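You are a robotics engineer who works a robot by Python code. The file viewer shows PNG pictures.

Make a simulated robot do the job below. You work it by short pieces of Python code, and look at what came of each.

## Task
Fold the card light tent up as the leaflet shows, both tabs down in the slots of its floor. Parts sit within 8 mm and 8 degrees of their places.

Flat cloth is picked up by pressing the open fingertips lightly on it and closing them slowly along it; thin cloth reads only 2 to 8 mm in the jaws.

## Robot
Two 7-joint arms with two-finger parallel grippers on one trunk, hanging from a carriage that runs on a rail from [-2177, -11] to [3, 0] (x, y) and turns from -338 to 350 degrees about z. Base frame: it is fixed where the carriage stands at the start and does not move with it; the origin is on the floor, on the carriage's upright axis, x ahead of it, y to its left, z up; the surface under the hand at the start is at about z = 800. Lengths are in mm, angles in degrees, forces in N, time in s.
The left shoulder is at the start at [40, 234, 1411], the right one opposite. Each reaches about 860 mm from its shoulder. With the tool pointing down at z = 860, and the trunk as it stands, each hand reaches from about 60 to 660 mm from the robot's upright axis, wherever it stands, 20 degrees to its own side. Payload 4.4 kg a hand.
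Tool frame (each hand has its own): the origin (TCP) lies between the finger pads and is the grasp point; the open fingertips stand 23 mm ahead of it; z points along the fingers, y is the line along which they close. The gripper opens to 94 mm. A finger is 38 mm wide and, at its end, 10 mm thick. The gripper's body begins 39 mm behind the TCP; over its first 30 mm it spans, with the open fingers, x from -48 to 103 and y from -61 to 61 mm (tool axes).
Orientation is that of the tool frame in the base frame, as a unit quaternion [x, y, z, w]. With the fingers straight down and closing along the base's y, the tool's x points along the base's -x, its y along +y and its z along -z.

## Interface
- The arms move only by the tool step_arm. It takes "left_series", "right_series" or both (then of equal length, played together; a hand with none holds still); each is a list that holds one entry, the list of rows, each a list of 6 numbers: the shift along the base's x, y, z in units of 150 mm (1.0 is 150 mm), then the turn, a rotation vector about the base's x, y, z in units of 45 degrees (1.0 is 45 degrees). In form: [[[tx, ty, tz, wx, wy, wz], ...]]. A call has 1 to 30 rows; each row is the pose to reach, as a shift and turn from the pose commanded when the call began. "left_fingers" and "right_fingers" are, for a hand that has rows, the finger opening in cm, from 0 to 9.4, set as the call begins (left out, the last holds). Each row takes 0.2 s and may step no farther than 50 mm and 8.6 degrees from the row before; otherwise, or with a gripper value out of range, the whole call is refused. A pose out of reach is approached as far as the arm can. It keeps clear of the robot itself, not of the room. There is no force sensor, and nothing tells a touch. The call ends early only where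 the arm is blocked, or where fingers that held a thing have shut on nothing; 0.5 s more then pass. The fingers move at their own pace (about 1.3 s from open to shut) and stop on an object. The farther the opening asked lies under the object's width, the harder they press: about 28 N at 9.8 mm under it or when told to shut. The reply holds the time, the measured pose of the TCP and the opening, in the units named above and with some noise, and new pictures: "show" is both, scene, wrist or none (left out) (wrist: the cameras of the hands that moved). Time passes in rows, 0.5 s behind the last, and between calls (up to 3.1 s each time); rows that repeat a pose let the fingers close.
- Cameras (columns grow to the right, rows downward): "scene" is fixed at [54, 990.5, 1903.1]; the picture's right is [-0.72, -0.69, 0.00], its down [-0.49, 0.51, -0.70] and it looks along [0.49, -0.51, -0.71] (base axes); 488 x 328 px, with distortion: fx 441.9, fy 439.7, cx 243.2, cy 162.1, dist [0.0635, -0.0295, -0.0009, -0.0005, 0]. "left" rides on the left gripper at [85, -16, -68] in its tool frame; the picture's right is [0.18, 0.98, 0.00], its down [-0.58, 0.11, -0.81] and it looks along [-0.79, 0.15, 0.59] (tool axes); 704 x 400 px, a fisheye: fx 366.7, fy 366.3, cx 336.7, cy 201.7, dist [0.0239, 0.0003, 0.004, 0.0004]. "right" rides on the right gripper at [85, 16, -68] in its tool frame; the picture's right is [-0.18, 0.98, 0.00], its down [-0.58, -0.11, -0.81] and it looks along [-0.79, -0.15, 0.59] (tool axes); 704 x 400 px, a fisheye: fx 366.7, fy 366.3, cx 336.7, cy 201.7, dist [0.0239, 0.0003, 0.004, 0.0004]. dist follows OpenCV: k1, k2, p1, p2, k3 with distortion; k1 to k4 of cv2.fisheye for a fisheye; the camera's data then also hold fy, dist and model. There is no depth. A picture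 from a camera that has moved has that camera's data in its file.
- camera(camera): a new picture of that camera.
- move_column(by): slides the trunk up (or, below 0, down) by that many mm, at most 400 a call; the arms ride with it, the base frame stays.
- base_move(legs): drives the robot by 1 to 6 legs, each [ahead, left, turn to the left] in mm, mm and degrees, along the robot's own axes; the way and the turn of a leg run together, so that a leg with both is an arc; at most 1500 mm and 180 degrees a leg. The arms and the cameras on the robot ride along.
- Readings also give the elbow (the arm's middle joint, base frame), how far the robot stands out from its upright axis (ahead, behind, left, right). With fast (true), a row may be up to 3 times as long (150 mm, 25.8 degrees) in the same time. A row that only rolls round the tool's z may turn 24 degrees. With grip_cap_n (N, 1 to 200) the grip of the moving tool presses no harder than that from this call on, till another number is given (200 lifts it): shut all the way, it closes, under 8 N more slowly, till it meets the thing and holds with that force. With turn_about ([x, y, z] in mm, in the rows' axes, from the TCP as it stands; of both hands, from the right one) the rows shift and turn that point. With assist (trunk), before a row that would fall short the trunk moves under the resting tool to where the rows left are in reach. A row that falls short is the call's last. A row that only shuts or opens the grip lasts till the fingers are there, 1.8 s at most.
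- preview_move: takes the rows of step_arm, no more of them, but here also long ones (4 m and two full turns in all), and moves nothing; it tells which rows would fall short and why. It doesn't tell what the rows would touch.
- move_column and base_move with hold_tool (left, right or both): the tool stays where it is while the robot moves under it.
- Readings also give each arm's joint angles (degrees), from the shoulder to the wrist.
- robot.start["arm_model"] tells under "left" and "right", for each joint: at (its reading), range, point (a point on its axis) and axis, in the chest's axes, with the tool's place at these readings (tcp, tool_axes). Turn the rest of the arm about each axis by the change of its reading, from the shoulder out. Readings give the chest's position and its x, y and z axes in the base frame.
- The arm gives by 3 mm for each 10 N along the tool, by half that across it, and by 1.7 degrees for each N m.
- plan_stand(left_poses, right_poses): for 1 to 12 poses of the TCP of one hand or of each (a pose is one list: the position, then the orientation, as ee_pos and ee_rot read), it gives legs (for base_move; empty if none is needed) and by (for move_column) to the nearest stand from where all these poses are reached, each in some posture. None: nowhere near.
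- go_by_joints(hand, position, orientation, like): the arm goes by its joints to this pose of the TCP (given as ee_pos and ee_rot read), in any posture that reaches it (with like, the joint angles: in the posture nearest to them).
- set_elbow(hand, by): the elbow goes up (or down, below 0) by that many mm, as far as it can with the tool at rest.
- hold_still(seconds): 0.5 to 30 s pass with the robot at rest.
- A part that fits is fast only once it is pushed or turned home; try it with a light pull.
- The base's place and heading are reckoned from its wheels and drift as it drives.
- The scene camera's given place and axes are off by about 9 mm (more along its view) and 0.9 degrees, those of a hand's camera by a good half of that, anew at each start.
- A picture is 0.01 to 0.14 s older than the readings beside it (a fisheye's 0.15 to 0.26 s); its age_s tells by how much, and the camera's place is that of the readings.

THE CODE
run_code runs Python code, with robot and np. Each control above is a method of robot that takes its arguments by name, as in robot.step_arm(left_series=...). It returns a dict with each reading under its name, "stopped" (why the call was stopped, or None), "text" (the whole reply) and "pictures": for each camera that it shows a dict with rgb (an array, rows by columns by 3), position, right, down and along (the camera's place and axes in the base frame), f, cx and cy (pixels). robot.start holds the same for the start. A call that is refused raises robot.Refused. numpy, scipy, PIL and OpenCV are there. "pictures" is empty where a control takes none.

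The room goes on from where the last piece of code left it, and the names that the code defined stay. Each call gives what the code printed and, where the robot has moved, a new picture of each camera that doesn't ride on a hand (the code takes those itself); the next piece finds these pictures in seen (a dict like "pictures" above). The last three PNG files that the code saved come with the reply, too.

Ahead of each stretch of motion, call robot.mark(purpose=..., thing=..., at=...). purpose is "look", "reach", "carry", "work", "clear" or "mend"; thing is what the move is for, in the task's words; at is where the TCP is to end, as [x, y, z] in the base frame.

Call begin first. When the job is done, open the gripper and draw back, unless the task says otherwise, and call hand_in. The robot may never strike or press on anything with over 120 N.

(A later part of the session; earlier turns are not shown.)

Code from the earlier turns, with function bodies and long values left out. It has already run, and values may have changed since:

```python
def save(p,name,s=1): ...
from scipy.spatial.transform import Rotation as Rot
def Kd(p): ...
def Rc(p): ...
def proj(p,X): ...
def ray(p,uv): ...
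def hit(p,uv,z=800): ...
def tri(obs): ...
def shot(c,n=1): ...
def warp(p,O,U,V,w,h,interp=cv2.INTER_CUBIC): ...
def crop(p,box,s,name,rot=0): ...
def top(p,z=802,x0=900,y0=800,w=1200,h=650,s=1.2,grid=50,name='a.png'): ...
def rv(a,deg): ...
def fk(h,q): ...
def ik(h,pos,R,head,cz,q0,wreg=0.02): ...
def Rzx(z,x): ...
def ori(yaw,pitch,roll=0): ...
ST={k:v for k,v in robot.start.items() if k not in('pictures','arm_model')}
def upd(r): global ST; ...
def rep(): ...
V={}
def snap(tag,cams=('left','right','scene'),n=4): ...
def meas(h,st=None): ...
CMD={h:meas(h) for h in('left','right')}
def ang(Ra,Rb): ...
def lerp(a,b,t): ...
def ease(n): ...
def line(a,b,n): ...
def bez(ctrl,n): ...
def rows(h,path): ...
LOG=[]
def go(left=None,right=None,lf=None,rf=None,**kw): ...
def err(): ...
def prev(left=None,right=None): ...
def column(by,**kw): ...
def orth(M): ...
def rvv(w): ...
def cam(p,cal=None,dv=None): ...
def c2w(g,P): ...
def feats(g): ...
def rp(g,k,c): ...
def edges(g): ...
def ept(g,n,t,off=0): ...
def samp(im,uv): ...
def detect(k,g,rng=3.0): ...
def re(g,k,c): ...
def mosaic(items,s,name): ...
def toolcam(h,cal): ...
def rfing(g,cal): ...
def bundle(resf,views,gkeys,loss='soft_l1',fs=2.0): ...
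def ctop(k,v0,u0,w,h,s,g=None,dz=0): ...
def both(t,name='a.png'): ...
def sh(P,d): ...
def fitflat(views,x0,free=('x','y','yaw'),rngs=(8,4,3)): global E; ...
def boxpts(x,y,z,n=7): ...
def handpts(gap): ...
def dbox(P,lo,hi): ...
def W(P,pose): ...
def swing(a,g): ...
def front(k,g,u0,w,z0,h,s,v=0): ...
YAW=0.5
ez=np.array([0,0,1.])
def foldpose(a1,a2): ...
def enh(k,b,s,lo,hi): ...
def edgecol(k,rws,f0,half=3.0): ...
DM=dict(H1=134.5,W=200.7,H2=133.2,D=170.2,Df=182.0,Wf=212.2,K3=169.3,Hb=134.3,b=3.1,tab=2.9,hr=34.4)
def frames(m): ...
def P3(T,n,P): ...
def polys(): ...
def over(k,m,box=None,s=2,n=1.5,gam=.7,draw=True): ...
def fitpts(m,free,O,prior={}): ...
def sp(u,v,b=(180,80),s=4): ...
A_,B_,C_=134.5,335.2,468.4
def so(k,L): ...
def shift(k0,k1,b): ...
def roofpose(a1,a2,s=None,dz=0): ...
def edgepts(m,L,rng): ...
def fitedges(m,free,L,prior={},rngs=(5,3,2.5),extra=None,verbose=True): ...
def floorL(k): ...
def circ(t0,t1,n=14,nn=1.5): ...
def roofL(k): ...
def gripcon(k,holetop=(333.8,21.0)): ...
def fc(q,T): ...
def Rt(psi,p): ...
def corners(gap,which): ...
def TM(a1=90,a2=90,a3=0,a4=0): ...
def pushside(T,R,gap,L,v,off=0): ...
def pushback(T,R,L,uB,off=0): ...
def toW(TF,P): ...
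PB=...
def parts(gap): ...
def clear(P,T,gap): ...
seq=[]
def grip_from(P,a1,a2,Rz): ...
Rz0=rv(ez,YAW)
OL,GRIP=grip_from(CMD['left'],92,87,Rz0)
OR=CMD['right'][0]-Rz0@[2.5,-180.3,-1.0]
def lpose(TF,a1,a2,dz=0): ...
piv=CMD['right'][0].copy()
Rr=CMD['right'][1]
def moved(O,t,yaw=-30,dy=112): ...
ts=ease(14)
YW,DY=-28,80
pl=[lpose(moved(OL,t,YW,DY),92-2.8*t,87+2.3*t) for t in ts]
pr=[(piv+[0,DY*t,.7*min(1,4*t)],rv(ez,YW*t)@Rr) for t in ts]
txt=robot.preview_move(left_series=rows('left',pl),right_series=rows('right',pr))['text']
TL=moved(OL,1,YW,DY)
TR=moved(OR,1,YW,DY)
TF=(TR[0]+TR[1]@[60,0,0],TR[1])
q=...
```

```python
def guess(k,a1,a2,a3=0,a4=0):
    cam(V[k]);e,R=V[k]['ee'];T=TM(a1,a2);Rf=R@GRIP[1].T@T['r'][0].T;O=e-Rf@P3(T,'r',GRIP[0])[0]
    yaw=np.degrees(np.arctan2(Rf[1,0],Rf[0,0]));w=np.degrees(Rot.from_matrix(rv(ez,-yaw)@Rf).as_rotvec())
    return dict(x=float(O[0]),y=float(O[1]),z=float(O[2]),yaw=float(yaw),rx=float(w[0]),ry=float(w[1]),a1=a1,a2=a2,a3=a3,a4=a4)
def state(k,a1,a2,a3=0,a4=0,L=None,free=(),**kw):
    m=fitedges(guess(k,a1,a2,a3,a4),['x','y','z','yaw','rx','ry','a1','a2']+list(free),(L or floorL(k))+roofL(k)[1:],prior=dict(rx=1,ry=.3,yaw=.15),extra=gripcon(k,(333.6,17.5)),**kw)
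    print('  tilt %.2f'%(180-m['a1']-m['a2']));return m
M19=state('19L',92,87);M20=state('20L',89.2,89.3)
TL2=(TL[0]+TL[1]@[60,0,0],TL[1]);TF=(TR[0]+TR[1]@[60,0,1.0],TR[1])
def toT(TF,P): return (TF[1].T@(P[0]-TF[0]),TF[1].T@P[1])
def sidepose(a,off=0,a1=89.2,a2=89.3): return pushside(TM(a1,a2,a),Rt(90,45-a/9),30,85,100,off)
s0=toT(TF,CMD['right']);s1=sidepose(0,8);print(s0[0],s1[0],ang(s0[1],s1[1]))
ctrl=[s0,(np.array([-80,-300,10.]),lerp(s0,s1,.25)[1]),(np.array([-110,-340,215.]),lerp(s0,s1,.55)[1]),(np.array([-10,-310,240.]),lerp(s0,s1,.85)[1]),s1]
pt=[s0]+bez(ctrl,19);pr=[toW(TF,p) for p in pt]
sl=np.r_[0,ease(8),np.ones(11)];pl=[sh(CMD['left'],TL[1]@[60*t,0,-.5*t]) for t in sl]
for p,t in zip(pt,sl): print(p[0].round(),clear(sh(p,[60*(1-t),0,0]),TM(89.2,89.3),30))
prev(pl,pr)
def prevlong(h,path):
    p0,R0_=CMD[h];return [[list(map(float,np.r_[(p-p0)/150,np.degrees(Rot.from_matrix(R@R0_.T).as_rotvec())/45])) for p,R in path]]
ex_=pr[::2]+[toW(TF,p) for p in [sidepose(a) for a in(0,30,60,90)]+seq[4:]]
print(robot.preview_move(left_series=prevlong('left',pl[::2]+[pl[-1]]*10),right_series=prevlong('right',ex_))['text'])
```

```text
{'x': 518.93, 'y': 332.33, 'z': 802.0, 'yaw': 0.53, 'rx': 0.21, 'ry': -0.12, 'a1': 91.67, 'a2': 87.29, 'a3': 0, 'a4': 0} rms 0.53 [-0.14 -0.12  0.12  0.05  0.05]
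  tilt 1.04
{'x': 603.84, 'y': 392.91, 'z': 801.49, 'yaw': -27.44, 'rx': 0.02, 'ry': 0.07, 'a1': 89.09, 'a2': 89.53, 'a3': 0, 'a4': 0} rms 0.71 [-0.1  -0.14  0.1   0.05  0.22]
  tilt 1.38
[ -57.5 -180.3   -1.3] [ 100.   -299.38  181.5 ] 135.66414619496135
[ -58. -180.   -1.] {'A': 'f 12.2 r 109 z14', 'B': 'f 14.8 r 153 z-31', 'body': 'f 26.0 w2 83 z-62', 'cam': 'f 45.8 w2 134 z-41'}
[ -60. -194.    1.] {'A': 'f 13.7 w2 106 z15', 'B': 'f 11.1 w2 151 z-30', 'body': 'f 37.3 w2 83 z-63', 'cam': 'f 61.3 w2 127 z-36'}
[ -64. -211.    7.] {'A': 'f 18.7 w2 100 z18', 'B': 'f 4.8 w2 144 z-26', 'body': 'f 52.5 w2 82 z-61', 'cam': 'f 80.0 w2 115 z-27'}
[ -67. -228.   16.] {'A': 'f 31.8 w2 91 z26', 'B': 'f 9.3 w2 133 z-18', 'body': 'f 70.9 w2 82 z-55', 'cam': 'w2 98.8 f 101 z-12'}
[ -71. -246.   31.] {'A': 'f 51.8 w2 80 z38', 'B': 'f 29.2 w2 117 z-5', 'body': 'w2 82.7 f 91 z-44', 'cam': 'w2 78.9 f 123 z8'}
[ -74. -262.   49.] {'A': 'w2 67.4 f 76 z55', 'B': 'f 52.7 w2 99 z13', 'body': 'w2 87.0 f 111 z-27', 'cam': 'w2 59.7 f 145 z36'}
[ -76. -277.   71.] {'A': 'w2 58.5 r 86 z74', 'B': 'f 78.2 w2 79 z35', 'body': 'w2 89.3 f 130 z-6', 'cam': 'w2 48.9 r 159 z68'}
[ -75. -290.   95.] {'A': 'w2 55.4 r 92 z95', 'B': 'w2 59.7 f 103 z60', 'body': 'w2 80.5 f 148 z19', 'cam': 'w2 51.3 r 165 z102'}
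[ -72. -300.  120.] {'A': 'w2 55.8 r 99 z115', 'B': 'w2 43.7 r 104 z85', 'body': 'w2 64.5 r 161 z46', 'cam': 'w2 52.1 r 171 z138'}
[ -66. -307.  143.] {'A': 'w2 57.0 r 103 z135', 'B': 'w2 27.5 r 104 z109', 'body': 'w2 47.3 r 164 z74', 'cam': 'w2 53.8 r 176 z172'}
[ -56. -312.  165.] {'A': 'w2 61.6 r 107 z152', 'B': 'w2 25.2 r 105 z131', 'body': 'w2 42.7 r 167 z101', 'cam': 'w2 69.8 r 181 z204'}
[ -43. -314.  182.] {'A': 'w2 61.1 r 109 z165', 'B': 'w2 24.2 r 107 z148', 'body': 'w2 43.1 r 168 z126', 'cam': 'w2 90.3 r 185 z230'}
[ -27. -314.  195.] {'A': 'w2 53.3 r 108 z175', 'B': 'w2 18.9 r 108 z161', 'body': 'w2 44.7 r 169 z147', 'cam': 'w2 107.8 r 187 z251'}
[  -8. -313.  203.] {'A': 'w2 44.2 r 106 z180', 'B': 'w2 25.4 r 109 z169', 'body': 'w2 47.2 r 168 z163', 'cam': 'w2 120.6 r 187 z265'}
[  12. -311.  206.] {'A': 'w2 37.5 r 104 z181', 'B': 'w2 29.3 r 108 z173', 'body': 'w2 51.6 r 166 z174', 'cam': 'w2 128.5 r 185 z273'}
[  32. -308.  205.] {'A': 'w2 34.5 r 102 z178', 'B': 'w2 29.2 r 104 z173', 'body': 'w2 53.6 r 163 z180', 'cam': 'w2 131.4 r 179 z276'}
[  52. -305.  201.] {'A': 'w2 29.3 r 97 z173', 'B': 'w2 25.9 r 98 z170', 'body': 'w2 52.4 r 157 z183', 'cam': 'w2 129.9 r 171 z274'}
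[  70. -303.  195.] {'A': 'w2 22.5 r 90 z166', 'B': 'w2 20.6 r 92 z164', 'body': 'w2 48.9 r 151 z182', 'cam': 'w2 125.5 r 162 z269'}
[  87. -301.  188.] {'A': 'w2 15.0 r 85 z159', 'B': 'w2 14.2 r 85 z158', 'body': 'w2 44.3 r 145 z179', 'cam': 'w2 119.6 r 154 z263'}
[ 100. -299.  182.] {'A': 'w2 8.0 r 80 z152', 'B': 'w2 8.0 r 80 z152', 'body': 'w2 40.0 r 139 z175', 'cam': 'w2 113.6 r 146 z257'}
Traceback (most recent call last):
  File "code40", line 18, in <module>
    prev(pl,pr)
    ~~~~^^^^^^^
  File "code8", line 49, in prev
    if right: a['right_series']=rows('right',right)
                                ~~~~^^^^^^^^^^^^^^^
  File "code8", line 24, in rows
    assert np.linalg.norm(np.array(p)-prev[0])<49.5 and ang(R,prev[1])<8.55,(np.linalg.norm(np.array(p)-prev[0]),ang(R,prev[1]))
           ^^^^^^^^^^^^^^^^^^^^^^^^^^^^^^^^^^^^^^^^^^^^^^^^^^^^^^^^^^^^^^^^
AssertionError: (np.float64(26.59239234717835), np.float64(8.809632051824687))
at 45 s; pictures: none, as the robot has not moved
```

```python
ctrl=[s0,(np.array([-100,-290,0.]),lerp(s0,s1,.17)[1]),(np.array([-110,-340,215.]),lerp(s0,s1,.55)[1]),(np.array([-15,-310,245.]),lerp(s0,s1,.83)[1]),s1]
pt=[s0]+bez(ctrl,22);pr=[toW(TF,p) for p in pt]
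sl=np.r_[0,ease(8),np.ones(14)];pl=[sh(CMD['left'],TL[1]@[60*t,0,-.5*t]) for t in sl]
for p,t,w in list(zip(pt,sl,pr))[:17]: print(p[0].round(),clear(sh(p,[60*(1-t),0,0]),TM(89.2,89.3),30),round(dbox(W(np.vstack(list(parts(30).values())),w),[554,-400,775],[1100,1000,800]),1))
prev(pl,pr)
ex_=pr[::2]+[toW(TF,p) for p in [sidepose(a) for a in(0,30,60,90)]+seq[4:]]
print(robot.preview_move(left_series=prevlong('left',pl[::2]+[pl[-1]]*10),right_series=prevlong('right',ex_))['text'])
```

```text
[ -58. -180.   -1.] {'A': 'f 12.2 r 109 z14', 'B': 'f 14.8 r 153 z-31', 'body': 'f 26.0 w2 83 z-62', 'cam': 'f 45.8 w2 134 z-41'} 7.1
[ -62. -191.   -0.] {'A': 'f 12.6 w2 108 z14', 'B': 'f 13.1 r 153 z-31', 'body': 'f 37.8 w2 85 z-63', 'cam': 'f 59.4 w2 131 z-39'} 16.3
[ -67. -204.    3.] {'A': 'f 16.0 w2 105 z16', 'B': 'f 8.9 w2 149 z-29', 'body': 'f 53.1 w2 87 z-62', 'cam': 'f 75.7 w2 125 z-34'} 26.9
[ -71. -218.    9.] {'A': 'f 25.8 w2 100 z21', 'B': 'f 8.8 w2 142 z-24', 'body': 'f 70.4 w2 90 z-59', 'cam': 'f 93.8 w2 115 z-24'} 38.4
[ -76. -233.   19.] {'A': 'f 43.6 w2 94 z29', 'B': 'f 26.7 w2 132 z-15', 'body': 'f 88.8 w2 93 z-52', 'cam': 'w2 102.5 f 113 z-11'} 48.9
[ -80. -247.   32.] {'A': 'f 65.3 w2 85 z40', 'B': 'f 45.6 w2 119 z-3', 'body': 'w2 97.9 f 107 z-41', 'cam': 'w2 88.3 f 132 z8'} 59.7
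[ -83. -261.   49.] {'A': 'w2 76.9 f 88 z55', 'B': 'f 65.9 w2 105 z13', 'body': 'w2 103.6 f 124 z-27', 'cam': 'w2 74.7 f 150 z32'} 73.3
[ -84. -274.   68.] {'A': 'w2 71.6 r 95 z73', 'B': 'f 86.0 w2 90 z33', 'body': 'w2 105.9 f 139 z-8', 'cam': 'w2 65.2 r 167 z60'} 88.0
[ -84. -285.   89.] {'A': 'w2 68.5 r 98 z91', 'B': 'w2 73.7 f 105 z54', 'body': 'w2 98.7 f 152 z13', 'cam': 'w2 62.6 r 170 z91'} 103.1
[ -81. -294.  111.] {'A': 'w2 62.6 r 101 z110', 'B': 'w2 56.4 r 107 z76', 'body': 'w2 80.3 f 162 z36', 'cam': 'w2 58.5 r 172 z122'} 118.3
[ -75. -302.  133.] {'A': 'w2 61.1 r 103 z128', 'B': 'w2 39.7 r 105 z98', 'body': 'w2 60.6 r 165 z60', 'cam': 'w2 55.2 r 175 z154'} 132.9
[ -67. -307.  153.] {'A': 'w2 63.2 r 106 z144', 'B': 'w2 29.6 r 105 z119', 'body': 'w2 46.5 r 167 z85', 'cam': 'w2 60.0 r 179 z184'} 146.1
[ -57. -311.  171.] {'A': 'w2 66.3 r 109 z158', 'B': 'w2 29.8 r 106 z137', 'body': 'w2 43.8 r 168 z108', 'cam': 'w2 75.2 r 183 z211'} 157.3
[ -44. -313.  186.] {'A': 'w2 64.1 r 110 z169', 'B': 'w2 27.1 r 107 z152', 'body': 'w2 43.4 r 169 z129', 'cam': 'w2 93.2 r 186 z234'} 165.1
[ -29. -313.  197.] {'A': 'w2 56.5 r 109 z177', 'B': 'w2 21.8 r 108 z163', 'body': 'w2 44.5 r 169 z148', 'cam': 'w2 108.7 r 188 z252'} 169.8
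[ -12. -312.  204.] {'A': 'w2 48.2 r 107 z182', 'B': 'w2 26.5 r 109 z171', 'body': 'w2 46.8 r 169 z162', 'cam': 'w2 120.4 r 189 z265'} 174.2
[   5. -311.  207.] {'A': 'w2 41.2 r 105 z183', 'B': 'w2 30.5 r 109 z175', 'body': 'w2 51.0 r 167 z173', 'cam': 'w2 128.2 r 187 z273'} 177.5
Traceback (most recent call last):
  File "code41", line 6, in <module>
    prev(pl,pr)
    ~~~~^^^^^^^
  File "code8", line 49, in prev
    if right: a['right_series']=rows('right',right)
                                ~~~~^^^^^^^^^^^^^^^
  File "code8", line 24, in rows
    assert np.linalg.norm(np.array(p)-prev[0])<49.5 and ang(R,prev[1])<8.55,(np.linalg.norm(np.array(p)-prev[0]),ang(R,prev[1]))
           ^^^^^^^^^^^^^^^^^^^^^^^^^^^^^^^^^^^^^^^^^^^^^^^^^^^^^^^^^^^^^^^^
AssertionError: (np.float64(24.101868396074067), np.float64(8.663222427248947))
at 45 s; pictures: none, as the robot has not moved
```

```python
pt=[s0]+bez(ctrl,24);pr=[toW(TF,p) for p in pt]
sl=np.r_[0,ease(8),np.ones(16)];pl=[sh(CMD['left'],TL[1]@[60*t,0,-.5*t]) for t in sl]
prev(pl,pr)
ex_=pr[::2]+[toW(TF,p) for p in [sidepose(a) for a in(0,30,60,90)]+seq[4:]]
print(robot.preview_move(left_series=prevlong('left',pl[::2]+[pl[-1]]*10),right_series=prevlong('right',ex_))['text'])
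```

```text
every row is in reach
Traceback (most recent call last):
  File "code42", line 6, in <module>
    print(robot.preview_move(left_series=prevlong('left',pl[::2]+[pl[-1]]*10),right_series=prevlong('right',ex_))['text'])
                                         ^^^^^^^^
NameError: name 'prevlong' is not defined
at 45 s; pictures: scene
```

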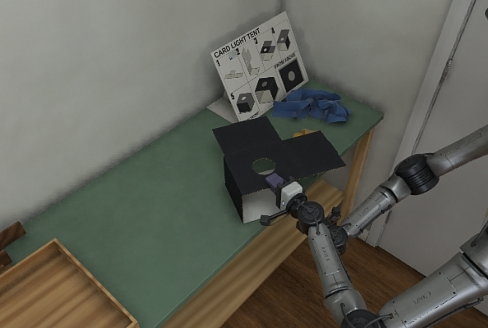

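```python
def prevlong(h,path):
    p0,R0_=CMD[h];return [[list(map(float,np.r_[(p-p0)/150,np.degrees(Rot.from_matrix(R@R0_.T).as_rotvec())/45])) for p,R in path]]
txt=robot.preview_move(left_series=prevlong('left',pl[::2]+[pl[-1]]*10),right_series=prevlong('right',ex_))['text'];print(txt)
if txt.startswith('every'):
    robot.mark(purpose='reach',thing='card light tent: side wall with its tab',at=pr[-1][0].tolist())
    go(pl,pr,rf=3.0);snap('21');both('21');M21=state('21L',89.1,89.5)
    print(TF)
```

```text
every row is in reach
left at [618.7 265.6 939.8] d [-1.42  0.43 -0.04] dr [ 0.08 -0.03  0.5 ] gap 2.5 q [38.9, 34.1, -51.7, 95.3, -24.5, -23.3, -15.1] elb [176.8, 463.8, 927.7]
right at [482.9 101.  996.8] d [-123.32   47.85   13.15] dr [ 31.68   2.3  -26.66] gap 30.5 q [83.7, 30.7, -104.0, 124.4, 2.5, -56.2, -66.8] elb [439.3, -326.4, 1120.0]
stopped stopped in row 18 (right hand): the arm was blocked; the commanded pose is now the measured one chest [0.6, -0.0, 1166.8] t 49.6
clock: 49.6
left_ee_pos: [618.7, 265.6, 939.8]
left_ee_rot: [0.546, 0.453, 0.437, 0.553]
left_finger_gap: 2.5
left_joint angles: [38.9, 34.1, -51.7, 95.3, -24.5, -23.3, -15.1]
left_elbow: [176.8, 463.8, 927.7]
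right_ee_pos: [482.9, 101.0, 996.8]
right_ee_rot: [0.8, 0.176, 0.465, -0.334]
right_finger_gap: 30.5
right_joint angles: [83.7, 30.7, -104.0, 124.4, 2.5, -56.2, -66.8]
right_elbow: [439.3, -326.4, 1120.0]
left joints allow a turn about the tool's z of: [230.0, -220.0]
right joints allow a turn about the tool's z of: [250.0, -160.0]
trunk travel left (down, up): [-303.0, 467.0]
robot x, y, heading: [2.2, -1.2, 10.1]
stands out: [686.0, 94.0, 508.0, 470.0]
chest position: [0.6, -0.0, 1166.8]
chest axes: [[0.9841, 0.1777, 0.0], [-0.1777, 0.9841, 0.0002], [0.0001, -0.0002, 1.0]]
stopped in row 18 (right hand): the arm was blocked; the commanded pose is now the measured one
{'x': 655.27, 'y': 366.5, 'z': 802.64, 'yaw': -27.06, 'rx': 0.16, 'ry': 0.04, 'a1': 90.14, 'a2': 88.27, 'a3': 0, 'a4': 0} rms 0.73 [-0.1  -0.11  0.08  0.04  0.05]
  tilt 1.59
(array([655.76, 364.88, 802.15]), array([[ 0.89,  0.46,  0.  ],
       [-0.46,  0.89,  0.  ],
       [ 0.  ,  0.  ,  1.  ]]))
at 50 s; pictures: scene, a.png
```

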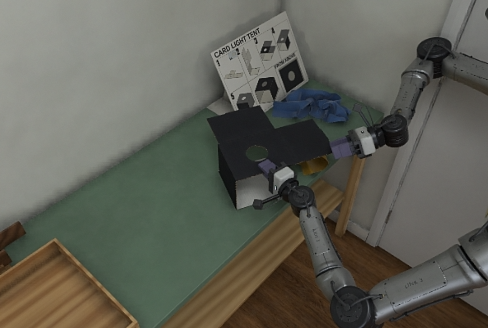

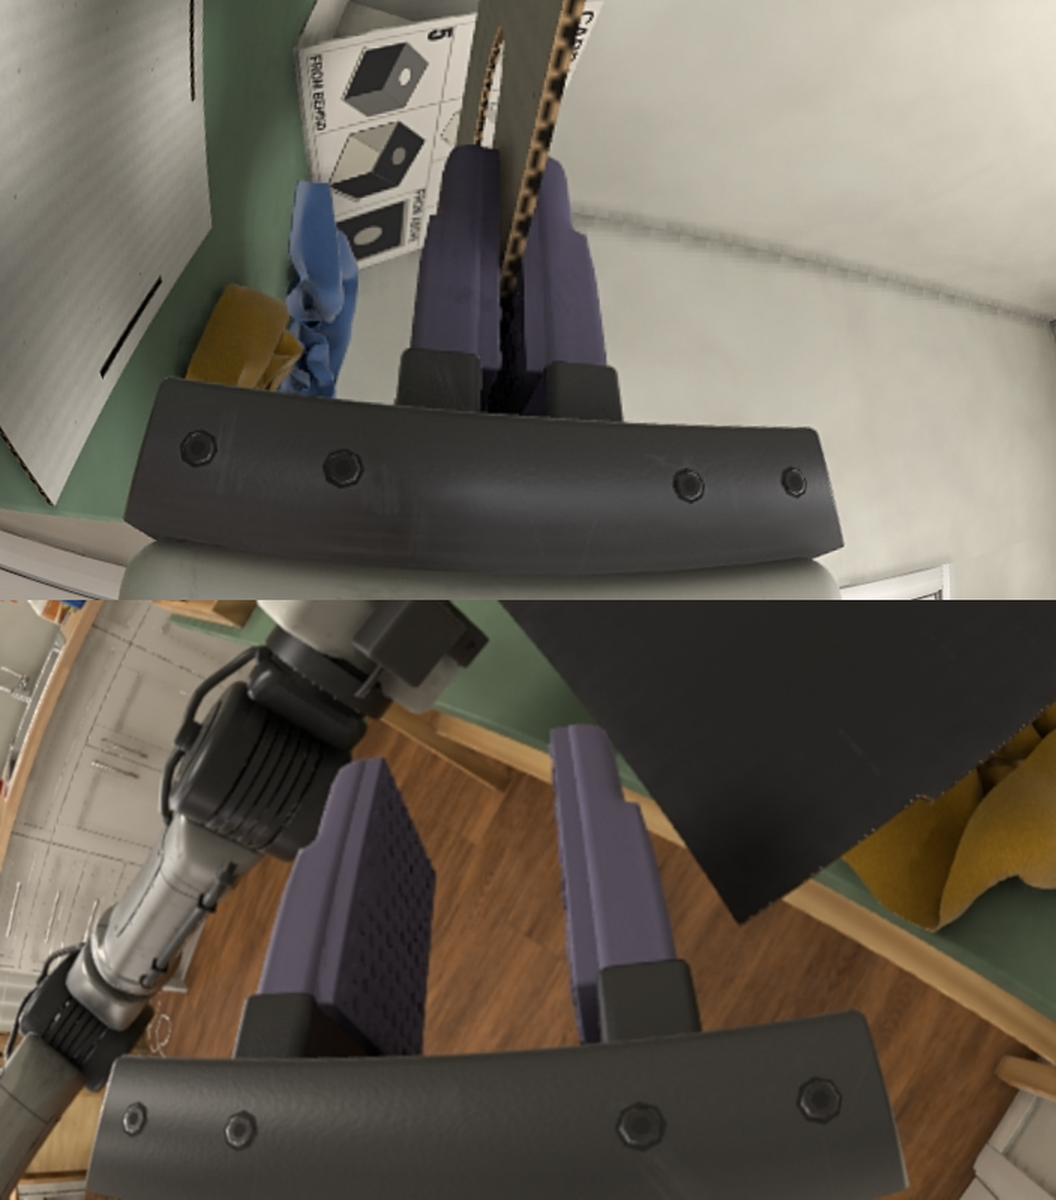

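```python
CL_before=CMD['left'];CMD['right']=lerp(meas('right'),cam(V['21R'])['ee'] if 'ee' in V['21R'] else meas('right'),1)
cam(V['21R']);CMD['right']=V['21R']['ee']
HEAD=10.2
def world(h,q,cz=1166.7):
    C=rv(ez,HEAD);p,R,pts=fk(h,q);return [C@x+[0.6,0,cz] for x in pts]
def track(h,q,path,wt=np.ones(7),cz=1166.7):
    C=rv(ez,HEAD);q=np.array(q,float);out=[];p,R,_=fk(h,q);last=(C@p+[0.6,0,cz],C@R)
    for P in path:
        for t in np.linspace(.25,1,4):
            pos,Rr_=lerp(last,P,t);pl_=C.T@(pos-[0.6,0,cz]);Rl=C.T@Rr_
            for it in range(2):
                def f(q):
                    p,R,_=fk(h,q);return np.r_[p-pl_,Rot.from_matrix(R@Rl.T).as_rotvec()*200]
                f0=f(q);J=np.array([(f(q+d*.05)-f0)/.05 for d in np.eye(7)]).T
                q=q-wt*(np.linalg.pinv(J*wt)@f0)
        last=P;out.append(q.copy())
    return out
q20=V['20R']['st']['right_joint angles']
for i,q in enumerate(track('right',q20,pr)): print(i+1,pr[i][0].round(),q.round(),world('right',q)[3].round())
print(world('right',ST['right_joint angles'])[3])
c=cam(V['0R']);print('table right edge',hit(c,(150,80),800),hit(c,(230,190),800),hit(cam(V['0S']),(384,114),800))
crop(V['21S'],(290,0,488,200),5,'a.png')
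crop(V['0S'],(290,0,488,328),4,'b.png')
print('wall foot',hit(cam(V['8S']),(410,265),0),hit(cam(V['8S']),(440,285),0),hit(cam(V['0S']),(480,313),0))
```

```text
1 [522. 231. 801.] [ 41. -17. -84.  49. -49. -88.  15.] [287. -46. 907.]
2 [513. 224. 802.] [ 41. -14. -85.  54. -50. -89.  12.] [291. -63. 900.]
3 [504. 216. 804.] [ 41. -11. -86.  60. -50. -90.   8.] [297. -82. 893.]
4 [494. 207. 809.] [ 41.  -8. -88.  67. -50. -91.   4.] [ 303. -102.  889.]
5 [484. 197. 817.] [ 41.  -4. -90.  74. -50. -91.  -1.] [ 311. -123.  887.]
6 [475. 187. 828.] [ 42.  -1. -91.  81. -49. -91.  -7.] [ 321. -145.  888.]
7 [466. 177. 842.] [ 44.   3. -93.  88. -48. -91. -13.] [ 333. -167.  893.]
8 [458. 167. 859.] [ 46.   7. -95.  95. -46. -90. -19.] [ 347. -188.  903.]
9 [453. 158. 877.] [ 49.  10. -96. 102. -43. -88. -26.] [ 361. -209.  916.]
10 [449. 148. 897.] [ 52.  14. -97. 108. -39. -86. -32.] [ 377. -229.  935.]
11 [448. 139. 917.] [ 56.  17. -98. 114. -34. -83. -39.] [ 393. -247.  958.]
12 [450. 131. 937.] [ 61.  20. -99. 118. -27. -79. -45.] [ 408. -265.  985.]
13 [454. 123. 955.] [ 66.  23. -99. 122. -20. -75. -50.] [ 421. -283. 1017.]
14 [461. 116. 972.] [  72.   26. -100.  124.  -13.  -70.  -56.] [ 431. -299. 1051.]
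15 [470. 109. 985.] [  78.   28. -102.  125.   -5.  -63.  -61.] [ 438. -313. 1087.]
16 [482. 102. 996.] [  84.   30. -104.  124.    3.  -57.  -66.] [ 441. -325. 1121.]
17 [ 495.   96. 1004.] [  89.   32. -107.  123.   10.  -49.  -72.] [ 441. -333. 1154.]
18 [ 510.   90. 1008.] [  95.   32. -111.  120.   17.  -42.  -78.] [ 439. -336. 1185.]
19 [ 525.   84. 1010.] [ 100.   32. -115.  117.   23.  -35.  -84.] [ 437. -335. 1213.]
20 [ 541.   78. 1009.] [ 105.   30. -120.  114.   28.  -29.  -89.] [ 435. -329. 1240.]
21 [ 556.   72. 1006.] [ 110.   28. -126.  110.   33.  -22.  -94.] [ 432. -318. 1264.]
22 [ 571.   67. 1001.] [ 113.   25. -132.  107.   37.  -16.  -97.] [ 430. -303. 1284.]
23 [584.  62. 995.] [ 116.   22. -137.  103.   40.  -10.  -99.] [ 427. -286. 1300.]
24 [596.  57. 989.] [ 117.   19. -142.  100.   41.   -5. -100.] [ 426. -269. 1310.]
25 [606.  53. 984.] [ 118.   17. -145.   98.   42.   -1. -100.] [ 425. -256. 1316.]
[ 440.04 -326.81 1122.2 ]
table right edge [ 644.97 -384.61  800.  ] [ 873.42 -369.92  800.  ] [ 554.7  -379.15  800.  ]
wall foot [ 226.26 -422.43    0.  ] [  72.82 -419.33    0.  ] [-117.25 -409.23   -0.  ]
at 50 s; pictures: a.png, b.png
```

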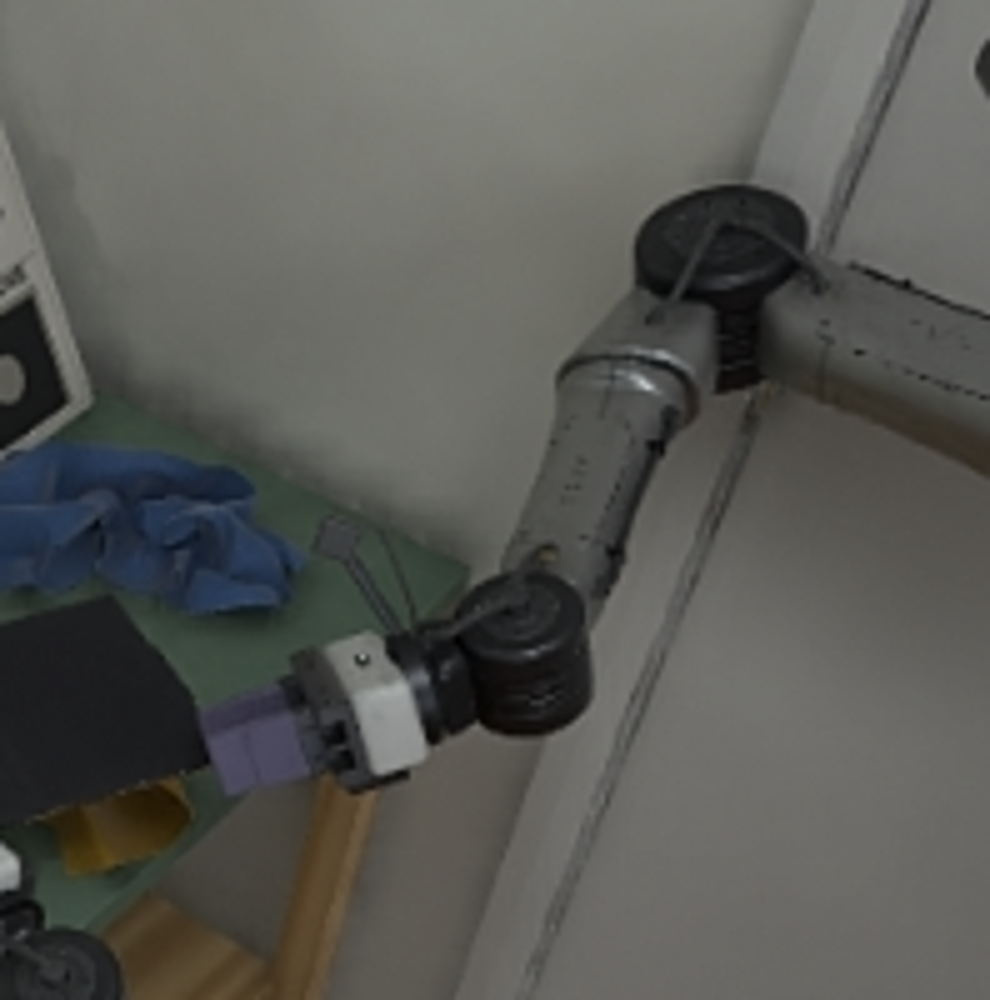

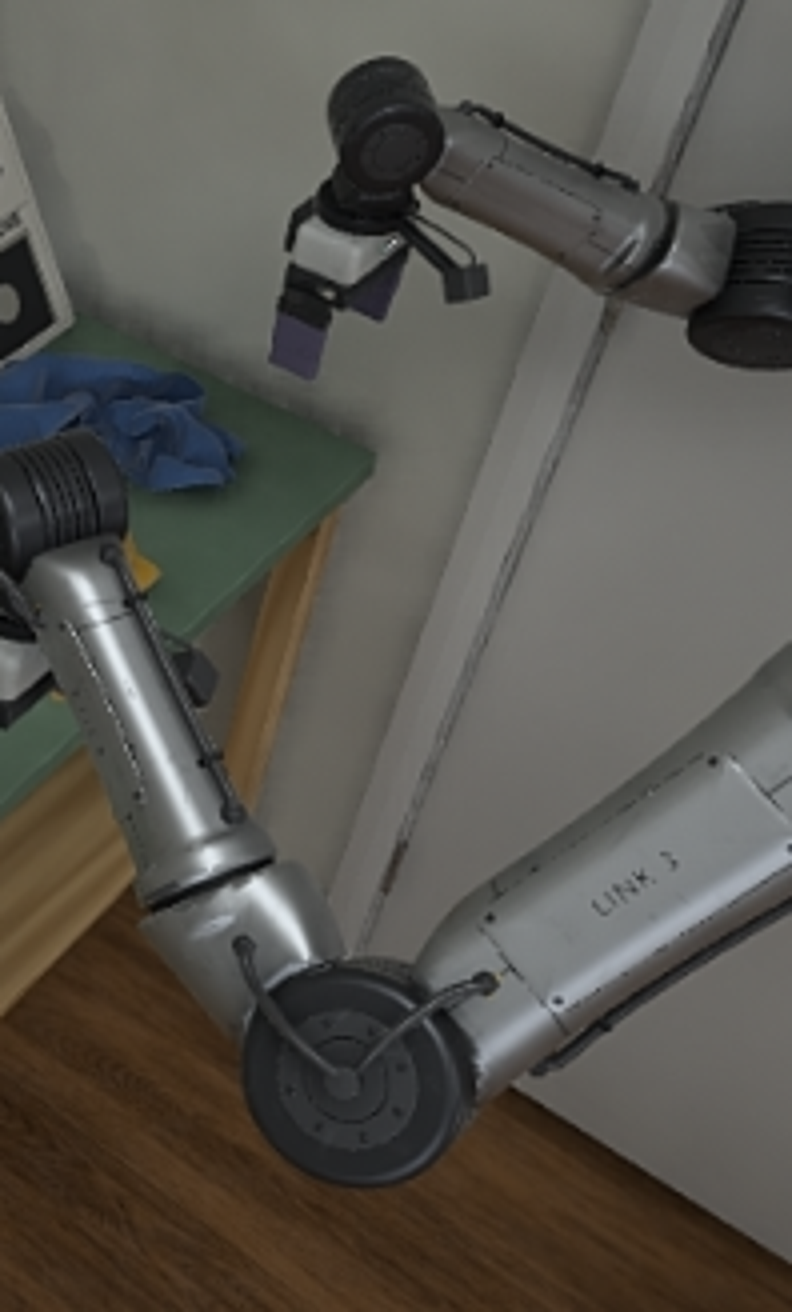

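```python
print(CMD['left'][0],meas('left')[0],V['21L']['ee'][0])
def sidepose(a,off=0,a1=89.6,a2=88.8): return pushside(TM(a1,a2,a),Rt(65+25*a/90,42-7*a/90),30,85,105,off)
def backpose(a,off=0,uB=177,a1=90,a2=90): return pushback(TM(a1,a2,90,a),Rt(115,42-12*a/90),55+20*a/90,uB,off)
s0=toT(TF,CMD['right']);s1=sidepose(0,6);print(s0[0],s1[0],ang(s0[1],s1[1]))
pA=bez([s0,(np.array([10,-295,215.]),lerp(s0,s1,.2)[1]),(np.array([80,-292,215.]),lerp(s0,s1,.7)[1]),s1],8)
pB=[sidepose(a) for a in np.linspace(3,90,15)]
b1=backpose(0,6,172);s2=pB[-1]
pC=bez([s2,(np.array([105,-280,90.]),lerp(s2,b1,.1)[1]),(np.array([150,-300,215.]),lerp(s2,b1,.45)[1]),(np.array([188,-220,215.]),lerp(s2,b1,.9)[1]),b1],12)
pD=[backpose(a) for a in np.linspace(5,90,10)]
def show(path,gap=30,Ts=None):
    for i,q in enumerate(track('right',ST['right_joint angles'],[toW(TF,p) for p in path])):
        w=world('right',q);print(i+1,path[i][0].round(),q.round(),'elb',w[3].round(),'wr',w[5].round(),clear(path[i],Ts[i],gap[i] if np.ndim(gap) else gap) if Ts else '')
show(pA+pB+pC+pD)
for p in pA: print(clear(p,TM(89.6,88.8),30))
```

```text
[620.12 265.17 939.84] [618.7 265.6 939.8] [619.63 265.39 939.79]
[ -32.11 -313.94  194.28] [  97.78 -299.52  180.09] 29.492210284060405
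1 [ -21. -310.  199.] [  86.   31. -104.  123.    6.  -55.  -68.] elb [ 441. -327. 1134.] wr [ 393.  -12. 1060.] 
2 [  -4. -304.  204.] [  89.   31. -106.  121.   10.  -52.  -71.] elb [ 442. -328. 1152.] wr [ 411.  -12. 1071.] 
3 [  18. -300.  208.] [  93.   31. -108.  118.   17.  -48.  -75.] elb [ 442. -328. 1174.] wr [ 434.  -14. 1083.] 
4 [  42. -297.  208.] [  97.   30. -111.  114.   24.  -45.  -80.] elb [ 442. -325. 1197.] wr [ 457.  -16. 1093.] 
5 [  64. -296.  204.] [ 101.   29. -115.  110.   30.  -42.  -86.] elb [ 441. -320. 1217.] wr [ 478.  -18. 1098.] 
6 [  81. -296.  197.] [ 103.   28. -119.  108.   36.  -40.  -90.] elb [ 441. -313. 1231.] wr [ 494.  -19. 1099.] 
7 [  92. -298.  188.] [ 105.   27. -121.  106.   39.  -39.  -94.] elb [ 441. -306. 1239.] wr [ 504.  -19. 1095.] 
8 [  98. -300.  180.] [ 105.   26. -123.  104.   41.  -39.  -96.] elb [ 441. -302. 1241.] wr [ 509.  -19. 1091.] 
9 [  98. -301.  169.] [ 104.   26. -123.  104.   39.  -38.  -95.] elb [ 443. -303. 1232.] wr [ 509.  -22. 1079.] 
10 [  98. -302.  159.] [ 102.   27. -123.  104.   36.  -37.  -96.] elb [ 444. -307. 1224.] wr [ 511.  -27. 1068.] 
11 [  99. -302.  149.] [ 101.   27. -123.  103.   34.  -35.  -96.] elb [ 444. -309. 1215.] wr [ 513.  -30. 1057.] 
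12 [  99. -301.  139.] [  99.   27. -123.  102.   32.  -33.  -97.] elb [ 445. -310. 1205.] wr [ 515.  -33. 1046.] 
13 [ 100. -298.  129.] [  98.   27. -123.  101.   30.  -31.  -97.] elb [ 446. -309. 1196.] wr [ 519.  -34. 1035.] 
14 [ 100. -295.  119.] [  96.   27. -123.   99.   28.  -29.  -98.] elb [ 447. -307. 1187.] wr [ 523.  -34. 1023.] 
15 [ 101. -289.  109.] [  95.   27. -122.   98.   27.  -27.  -98.] elb [ 448. -304. 1178.] wr [ 528.  -33. 1013.] 
16 [ 101. -283.  100.] [  93.   26. -122.   95.   26.  -24.  -99.] elb [ 450. -299. 1170.] wr [ 534.  -31. 1003.] 
17 [ 102. -275.   92.] [  92.   25. -122.   93.   25.  -22. -100.] elb [ 451. -292. 1162.] wr [541. -27. 993.] 
18 [ 102. -269.   86.] [  91.   24. -122.   91.   24.  -19. -100.] elb [ 452. -287. 1157.] wr [547. -25. 986.] 
19 [ 103. -263.   81.] [  90.   23. -122.   89.   24.  -17. -101.] elb [ 452. -282. 1153.] wr [553. -22. 981.] 
20 [ 103. -256.   77.] [  90.   22. -122.   87.   23.  -14. -102.] elb [ 453. -276. 1149.] wr [559. -19. 976.] 
21 [ 104. -249.   74.] [  89.   21. -123.   84.   23.  -12. -102.] elb [ 454. -269. 1145.] wr [566. -16. 971.] 
22 [ 104. -241.   71.] [  89.   20. -123.   82.   23.   -9. -103.] elb [ 455. -261. 1143.] wr [573. -12. 967.] 
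23 [ 105. -233.   69.] [  89.   19. -123.   79.   23.   -6. -103.] elb [ 455. -253. 1141.] wr [580.  -8. 964.] 
24 [ 106. -242.   75.] [  90.   20. -124.   81.   23.   -6. -103.] elb [ 455. -262. 1148.] wr [578. -17. 970.] 
25 [ 109. -253.   86.] [  92.   21. -126.   84.   23.   -5. -103.] elb [ 454. -271. 1163.] wr [578. -28. 983.] 
26 [ 114. -262.  105.] [  96.   22. -129.   85.   24.   -2. -103.] elb [ 453. -277. 1186.] wr [ 582.  -40. 1002.] 
27 [ 123. -269.  127.] [ 101.   22. -133.   85.   26.    3. -101.] elb [ 450. -276. 1215.] wr [ 593.  -51. 1026.] 
28 [ 135. -270.  151.] [ 106.   20. -138.   84.   26.   10.  -99.] elb [ 447. -268. 1243.] wr [ 609.  -58. 1052.] 
29 [ 148. -265.  172.] [ 109.   17. -142.   79.   26.   18.  -97.] elb [ 444. -253. 1262.] wr [ 630.  -61. 1075.] 
30 [ 161. -255.  187.] [ 110.   14. -145.   73.   25.   26.  -94.] elb [ 443. -235. 1269.] wr [ 654.  -58. 1092.] 
31 [ 172. -242.  194.] [ 109.   11. -147.   66.   23.   33.  -93.] elb [ 445. -215. 1263.] wr [ 676.  -51. 1101.] 
32 [ 180. -229.  194.] [ 107.    8. -148.   58.   22.   40.  -91.] elb [ 447. -196. 1249.] wr [ 696.  -43. 1102.] 
33 [ 186. -218.  188.] [ 104.    6. -148.   51.   21.   44.  -91.] elb [ 449. -180. 1231.] wr [ 710.  -35. 1098.] 
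34 [ 188. -211.  180.] [ 101.    4. -149.   45.   21.   48.  -90.] elb [ 450. -169. 1214.] wr [ 719.  -30. 1090.] 
35 [ 189. -207.  172.] [ 100.    3. -149.   42.   21.   49.  -90.] elb [ 451. -162. 1202.] wr [ 723.  -27. 1082.] 
36 [ 191. -212.  160.] [  98.    4. -148.   42.   21.   49.  -92.] elb [ 452. -168. 1195.] wr [ 722.  -33. 1069.] 
37 [ 194. -213.  149.] [  96.    4. -147.   40.   21.   49.  -94.] elb [ 453. -168. 1182.] wr [ 724.  -37. 1055.] 
38 [ 195. -213.  136.] [  94.    5. -146.   39.   22.   49.  -95.] elb [ 453. -169. 1169.] wr [ 725.  -40. 1040.] 
39 [ 193. -213.  124.] [  93.    5. -145.   38.   23.   49.  -97.] elb [ 453. -170. 1158.] wr [ 723.  -42. 1025.] 
40 [ 188. -214.  111.] [  91.    5. -144.   39.   23.   48.  -99.] elb [ 453. -172. 1149.] wr [ 719.  -42. 1009.] 
41 [ 181. -214.  100.] [  90.    6. -142.   40.   24.   46. -101.] elb [ 453. -176. 1143.] wr [712. -41. 995.] 
42 [ 172. -214.   89.] [  89.    7. -141.   43.   25.   44. -104.] elb [ 454. -180. 1138.] wr [704. -39. 982.] 
43 [ 160. -214.   81.] [  89.    7. -139.   46.   26.   42. -106.] elb [ 454. -185. 1135.] wr [693. -36. 970.] 
44 [ 150. -215.   75.] [  88.    8. -137.   48.   26.   40. -109.] elb [ 454. -190. 1133.] wr [684. -33. 961.] 
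45 [ 141. -215.   71.] [  88.    9. -136.   51.   27.   38. -111.] elb [ 454. -195. 1130.] wr [675. -31. 954.] 
{'A': 'w2 51.3 r 103 z180', 'B': 'w2 21.2 r 103 z166', 'body': 'w2 40.1 r 164 z150', 'cam': 'w2 110.4 r 186 z255'}
{'A': 'w2 44.0 r 96 z183', 'B': 'w2 26.4 r 101 z171', 'body': 'w2 37.1 r 158 z159', 'cam': 'w2 117.7 r 185 z263'}
{'A': 'w2 41.3 r 90 z185', 'B': 'w2 30.2 r 99 z175', 'body': 'w2 39.9 r 150 z168', 'cam': 'w2 124.8 r 182 z270'}
{'A': 'w2 39.7 r 87 z184', 'B': 'w2 31.0 r 99 z175', 'body': 'w2 43.4 r 142 z175', 'cam': 'w2 129.5 r 178 z275'}
{'A': 'w2 34.1 r 85 z178', 'B': 'w2 28.1 r 97 z172', 'body': 'w2 43.9 r 134 z179', 'cam': 'w2 129.7 r 171 z275'}
{'A': 'w2 25.3 r 82 z169', 'B': 'w2 21.8 r 94 z166', 'body': 'w2 40.0 r 130 z179', 'cam': 'w2 125.5 r 162 z270'}
{'A': 'w2 15.2 r 77 z159', 'B': 'w2 13.5 r 90 z158', 'body': 'w2 32.7 r 124 z175', 'cam': 'w2 118.5 r 153 z263'}
{'A': 'w2 6.5 r 73 z151', 'B': 'w2 6.0 r 88 z151', 'body': 'w2 25.2 r 119 z171', 'cam': 'w2 111.6 r 145 z256'}
at 50 s; pictures: none, as the robot has not moved
```

```python
def sidepose(a,off=0,a1=89.6,a2=88.8): return pushside(TM(a1,a2,a),Rt(48+42*min(1,a/88)**2,46-11*a/90),30,65+20*a/90,115-10*a/90,off)
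s1=sidepose(0,6);print(s0[0],s1[0],ang(s0[1],s1[1]))
pA=bez([s0,(np.array([5,-278,208.]),lerp(s0,s1,.25)[1]),(np.array([85,-272,212.]),lerp(s0,s1,.7)[1]),s1],8)
aB=np.linspace(3,90,15);pB=[sidepose(a) for a in aB];s2=pB[-1]
pC=bez([s2,(np.array([105,-280,90.]),lerp(s2,b1,.1)[1]),(np.array([150,-300,215.]),lerp(s2,b1,.45)[1]),(np.array([188,-220,215.]),lerp(s2,b1,.9)[1]),b1],12)
show(pA+pB+pC,[30]*23+[94]*12,[TM(89.6,88.8)]*8+[TM(89.6,88.8,a) for a in aB]+[TM(90,90,90)]*12)
```

```text
[ -32.11 -313.94  194.28] [ 104.31 -275.93  179.9 ] 35.225123021774685
1 [ -22. -306.  198.] [  86.   30. -104.  122.    7.  -56.  -68.] elb [ 443. -320. 1134.] wr [ 393.   -6. 1060.] {'A': 'w2 50.7 r 99 z178', 'B': 'w2 19.7 r 100 z164', 'body': 'w2 37.1 r 160 z150', 'cam': 'w2 108.7 r 182 z253'}
2 [  -5. -296.  201.] [  89.   29. -105.  119.   13.  -55.  -70.] elb [ 446. -313. 1151.] wr [ 411.    2. 1072.] {'A': 'w2 41.6 r 86 z180', 'B': 'w2 23.2 r 92 z167', 'body': 'w2 30.5 r 148 z158', 'cam': 'w2 114.7 r 176 z260'}
3 [  17. -287.  204.] [  92.   27. -107.  115.   20.  -54.  -74.] elb [ 448. -306. 1172.] wr [ 433.    9. 1085.] {'A': 'w2 37.6 r 75 z181', 'B': 'w2 26.1 r 87 z170', 'body': 'w2 31.9 r 135 z167', 'cam': 'w2 121.3 r 170 z266'}
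4 [  43. -280.  204.] [  96.   26. -109.  111.   29.  -53.  -78.] elb [ 449. -298. 1192.] wr [ 457.   15. 1096.] {'A': 'w2 36.1 r 69 z179', 'B': 'w2 27.0 r 84 z171', 'body': 'w2 35.9 r 119 z174', 'cam': 'w2 125.8 r 164 z271'}
5 [  67. -276.  201.] [  98.   25. -111.  106.   37.  -53.  -83.] elb [ 449. -288. 1208.] wr [ 480.   20. 1103.] {'A': 'w2 31.4 r 64 z175', 'B': 'w2 24.8 r 82 z169', 'body': 'w2 38.6 r 106 z179', 'cam': 'w2 126.6 r 156 z271'}
6 [  86. -275.  195.] [ 100.   23. -113.  102.   43.  -54.  -88.] elb [ 450. -279. 1216.] wr [ 498.   25. 1105.] {'A': 'w2 23.8 r 60 z167', 'B': 'w2 19.7 r 79 z164', 'body': 'w2 37.9 r 97 z180', 'cam': 'w2 123.3 r 147 z268'}
7 [  98. -275.  187.] [ 101.   22. -115.   99.   47.  -55.  -91.] elb [ 451. -270. 1220.] wr [ 510.   29. 1103.] {'A': 'w2 14.7 r 55 z158', 'B': 'w2 12.6 r 76 z157', 'body': 'w2 34.1 r 90 z178', 'cam': 'w2 117.3 r 137 z262'}
8 [ 104. -276.  180.] [ 101.   21. -115.   98.   49.  -56.  -92.] elb [ 451. -264. 1220.] wr [ 516.   33. 1099.] {'A': 'w2 6.7 r 51 z150', 'B': 'w2 6.0 r 73 z150', 'body': 'w2 29.2 r 85 z175', 'cam': 'w2 111.1 r 129 z255'}
9 [ 104. -278.  170.] [ 100.   21. -116.   98.   47.  -55.  -91.] elb [ 452. -265. 1213.] wr [ 514.   31. 1088.] {'A': 'w2 0.0 r 47 z140', 'B': 'w2 0.7 r 71 z140', 'body': 'w2 24.6 r 80 z164', 'cam': 'w2 105.3 r 121 z245'}
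10 [ 103. -280.  163.] [  99.   21. -116.   99.   44.  -55.  -90.] elb [ 452. -268. 1208.] wr [ 511.   27. 1080.] {'A': 'w2 -0.0 r 46 z133', 'B': 'w2 3.5 r 71 z133', 'body': 'w2 26.2 r 78 z157', 'cam': 'w2 105.1 r 118 z239'}
11 [ 103. -283.  156.] [  98.   22. -116.   99.   42.  -55.  -89.] elb [ 453. -270. 1202.] wr [ 508.   24. 1071.] {'A': 'w2 -0.0 r 46 z126', 'B': 'w2 6.2 r 71 z126', 'body': 'w2 27.8 r 76 z148', 'cam': 'w2 103.7 r 113 z231'}
12 [ 102. -284.  147.] [  97.   22. -117.   99.   40.  -54.  -89.] elb [ 453. -273. 1196.] wr [ 507.   20. 1061.] {'A': 'w2 -0.0 r 45 z118', 'B': 'w2 8.7 r 71 z118', 'body': 'w2 29.5 r 74 z139', 'cam': 'w2 101.3 r 109 z223'}
13 [ 102. -284.  139.] [  96.   22. -117.   99.   37.  -52.  -89.] elb [ 453. -275. 1189.] wr [ 506.   16. 1051.] {'A': 'w2 0.0 r 46 z109', 'B': 'w2 10.8 r 70 z109', 'body': 'w2 31.5 r 70 z130', 'cam': 'w2 97.7 r 103 z215'}
14 [ 101. -283.  130.] [  95.   23. -117.   99.   35.  -50.  -89.] elb [ 453. -277. 1182.] wr [ 507.   12. 1040.] {'A': 'w2 0.0 r 46 z100', 'B': 'w2 12.5 r 69 z100', 'body': 'w2 34.0 r 66 z120', 'cam': 'w2 93.0 r 97 z206'}
15 [ 101. -281.  120.] [  94.   23. -118.   98.   32.  -48.  -90.] elb [ 453. -278. 1175.] wr [ 509.    9. 1029.] {'A': 'w2 0.0 r 47 z91', 'B': 'w2 13.7 r 67 z91', 'body': 'w2 36.8 r 63 z110', 'cam': 'w2 87.3 r 90 z197'}
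16 [ 101. -277.  111.] [  92.   23. -118.   97.   30.  -45.  -90.] elb [ 453. -279. 1167.] wr [ 513.    6. 1018.] {'A': 'w2 -0.0 r 48 z82', 'B': 'w2 14.2 r 66 z82', 'body': 'w2 40.2 r 59 z100', 'cam': 'w2 80.6 r 83 z188'}
17 [ 101. -272.  102.] [  91.   23. -118.   96.   28.  -41.  -92.] elb [ 453. -278. 1160.] wr [ 518.    4. 1007.] {'A': 'w2 -0.0 r 50 z73', 'B': 'w2 14.1 r 64 z73', 'body': 'w2 44.1 r 56 z90', 'cam': 'w2 73.0 r 74 z178'}
18 [ 101. -268.   95.] [  90.   23. -119.   94.   26.  -37.  -93.] elb [ 453. -278. 1154.] wr [525.   1. 998.] {'A': 'w2 0.0 r 53 z65', 'B': 'w2 13.2 r 64 z65', 'body': 'w2 45.9 r 56 z82', 'cam': 'w2 66.3 r 67 z171'}
19 [ 102. -263.   88.] [  90.   23. -119.   92.   25.  -32.  -95.] elb [ 453. -277. 1150.] wr [532.  -3. 991.] {'A': 'w2 -0.0 r 54 z59', 'B': 'w2 11.6 r 63 z59', 'body': 'w2 46.3 r 56 z75', 'cam': 'w2 60.1 r 61 z165'}
20 [ 103. -257.   83.] [  89.   22. -120.   90.   23.  -26.  -97.] elb [ 453. -275. 1146.] wr [542.  -7. 983.] {'A': 'w2 0.0 r 56 z53', 'B': 'w2 9.3 r 63 z53', 'body': 'w2 47.0 r 57 z68', 'cam': 'w2 53.2 r 54 z159'}
21 [ 103. -250.   77.] [  89.   21. -121.   87.   23.  -19.  -99.] elb [ 454. -270. 1144.] wr [554.  -9. 976.] {'A': 'w2 -0.0 f 54 z48', 'B': 'w2 6.3 f 57 z48', 'body': 'w2 47.6 r 57 z62', 'cam': 'w2 45.7 r 46 z154'}
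22 [ 104. -242.   72.] [  89.   20. -122.   83.   22.  -12. -101.] elb [ 455. -262. 1143.] wr [568. -10. 969.] {'A': 'w2 0.0 f 47 z43', 'B': 'w2 2.7 f 48 z43', 'body': 'w2 48.0 r 57 z56', 'cam': 'w2 37.8 r 38 z149'}
23 [ 105. -233.   69.] [  89.   19. -123.   79.   22.   -6. -102.] elb [ 455. -253. 1141.] wr [580.  -8. 964.] {'A': 'w2 0.0 f 40 z40', 'B': 'w2 0.0 f 40 z40', 'body': 'w2 46.8 r 55 z52', 'cam': 'w2 29.9 r 30 z145'}
24 [ 106. -242.   75.] [  90.   20. -124.   81.   22.   -6. -103.] elb [ 455. -262. 1148.] wr [578. -17. 970.] {'A': 'w2 10.7 f 50 z46', 'B': 'w2 9.5 f 49 z46', 'body': 'w2 55.0 r 58 z58', 'cam': 'w2 42.8 r 43 z151'}
25 [ 109. -253.   86.] [  92.   21. -126.   84.   23.   -5. -102.] elb [ 454. -271. 1163.] wr [578. -28. 983.] {'A': 'w2 22.2 r 50 z57', 'B': 'w2 19.1 r 48 z58', 'body': 'w2 64.2 r 66 z70', 'cam': 'w2 57.3 r 58 z163'}
26 [ 114. -262.  105.] [  96.   22. -129.   85.   24.   -2. -102.] elb [ 453. -277. 1187.] wr [ 582.  -40. 1002.] {'A': 'w2 33.3 r 44 z75', 'B': 'w2 27.1 r 39 z76', 'body': 'w2 73.6 r 75 z88', 'cam': 'w2 74.4 r 75 z181'}
27 [ 123. -269.  127.] [ 101.   22. -133.   85.   25.    3. -101.] elb [ 450. -276. 1215.] wr [ 593.  -51. 1026.] {'A': 'w2 41.6 r 43 z98', 'B': 'w2 31.6 r 33 z98', 'body': 'w2 85.3 r 86 z112', 'cam': 'r 92.8 w2 93 z204'}
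28 [ 135. -270.  151.] [ 106.   20. -138.   84.   25.   10.  -99.] elb [ 447. -268. 1243.] wr [ 609.  -58. 1052.] {'A': 'w2 48.4 r 49 z122', 'B': 'w2 36.4 r 37 z122', 'body': 'w2 98.1 b 98 z136', 'cam': 'r 110.3 w2 111 z227'}
29 [ 148. -265.  172.] [ 109.   17. -142.   79.   25.   18.  -96.] elb [ 444. -254. 1261.] wr [ 630.  -61. 1075.] {'A': 'w2 57.5 r 58 z142', 'B': 'b 43.3 w2 47 z143', 'body': 'b 103.9 w2 107 z158', 'cam': 'r 125.5 b 126 z248'}
30 [ 161. -255.  187.] [ 110.   14. -145.   73.   24.   26.  -94.] elb [ 443. -236. 1268.] wr [ 654.  -58. 1092.] {'A': 'w2 61.1 r 61 z157', 'B': 'b 42.4 w2 53 z158', 'body': 'b 102.2 w2 110 z174', 'cam': 'b 134.5 r 135 z263'}
31 [ 172. -242.  194.] [ 109.   11. -146.   66.   23.   33.  -92.] elb [ 445. -216. 1262.] wr [ 676.  -51. 1101.] {'A': 'w2 57.7 r 58 z164', 'B': 'b 36.0 w2 57 z165', 'body': 'b 93.9 w2 107 z182', 'cam': 'b 137.3 r 139 z270'}
32 [ 180. -229.  194.] [ 107.    9. -147.   58.   22.   39.  -91.] elb [ 447. -197. 1248.] wr [ 696.  -43. 1102.] {'A': 'w2 49.2 r 50 z164', 'B': 'b 29.3 w2 60 z165', 'body': 'b 81.2 w2 100 z183', 'cam': 'b 134.8 r 136 z270'}
33 [ 186. -218.  188.] [ 104.    6. -148.   51.   21.   44.  -90.] elb [ 449. -181. 1230.] wr [ 710.  -35. 1098.] {'A': 'w2 38.6 r 39 z159', 'B': 'b 22.8 w2 62 z159', 'body': 'b 67.4 w2 90 z178', 'cam': 'b 128.5 r 129 z264'}
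34 [ 188. -211.  180.] [ 101.    4. -148.   45.   20.   48.  -90.] elb [ 450. -170. 1214.] wr [ 719.  -30. 1090.] {'A': 'w2 28.7 r 29 z150', 'B': 'b 14.3 r 61 z150', 'body': 'b 55.4 w2 81 z170', 'cam': 'b 120.0 r 120 z256'}
35 [ 189. -207.  172.] [  99.    3. -148.   42.   20.   49.  -90.] elb [ 451. -163. 1202.] wr [ 723.  -27. 1082.] {'A': 'w2 21.0 r 21 z142', 'B': 'b 6.0 r 59 z142', 'body': 'b 46.8 w2 73 z162', 'cam': 'b 111.7 r 112 z248'}
at 50 s; pictures: none, as the robot has not moved
```

```python
def go(left=None,right=None,lf=None,rf=None,**kw):
    a=dict(kw)
    if left: a['left_series']=rows('left',left)
    if right:
        a['right_series']=rows('right',right)
        ey=[world('right',q)[3][1] for q in track('right',ST['right_joint angles'],right)]
        assert min(ey)>-322,ey
    if lf is not None: a['left_fingers']=lf
    if rf is not None: a['right_fingers']=rf
    r=upd(robot.step_arm(**a))
    for h,pth in(('left',left),('right',right)):
        if pth: CMD[h]=(np.array(pth[-1][0],float),pth[-1][1])
    LOG.append((dict(CMD),dict(ST)));err()
    if r['stopped']: print(r['text'])
    return r
pB=[sidepose(a) for a in np.r_[np.linspace(3,78,13),82,84]]
robot.mark(purpose='work',thing='card light tent: fold the side wall down (step 4)',at=toW(TF,sidepose(89))[0].tolist())
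go(right=[toW(TF,p) for p in pA+pB]);snap('22');both('22')
crop(V['22S'],(180,70,380,240),5,'b.png')
```

```text
left at [618.7 265.9 939.6] d [-1.42  0.73 -0.24] dr [ 0.54 -0.08  0.5 ] gap 2.5 q [39.2, 34.3, -52.0, 95.4, -24.3, -23.6, -15.4] elb [180.3, 464.2, 924.8]
right at [638.  102.1 873.6] d [ 1.02 -0.49 -0.75] dr [-0.    0.43  0.19] gap 30.3 q [89.5, 19.9, -123.2, 82.3, 23.4, -10.4, -101.5] elb [456.7, -258.4, 1142.7]
stopped None chest [-0.4, 1.7, 1164.7] t 54.5
at 55 s; pictures: scene, a.png, b.png
```

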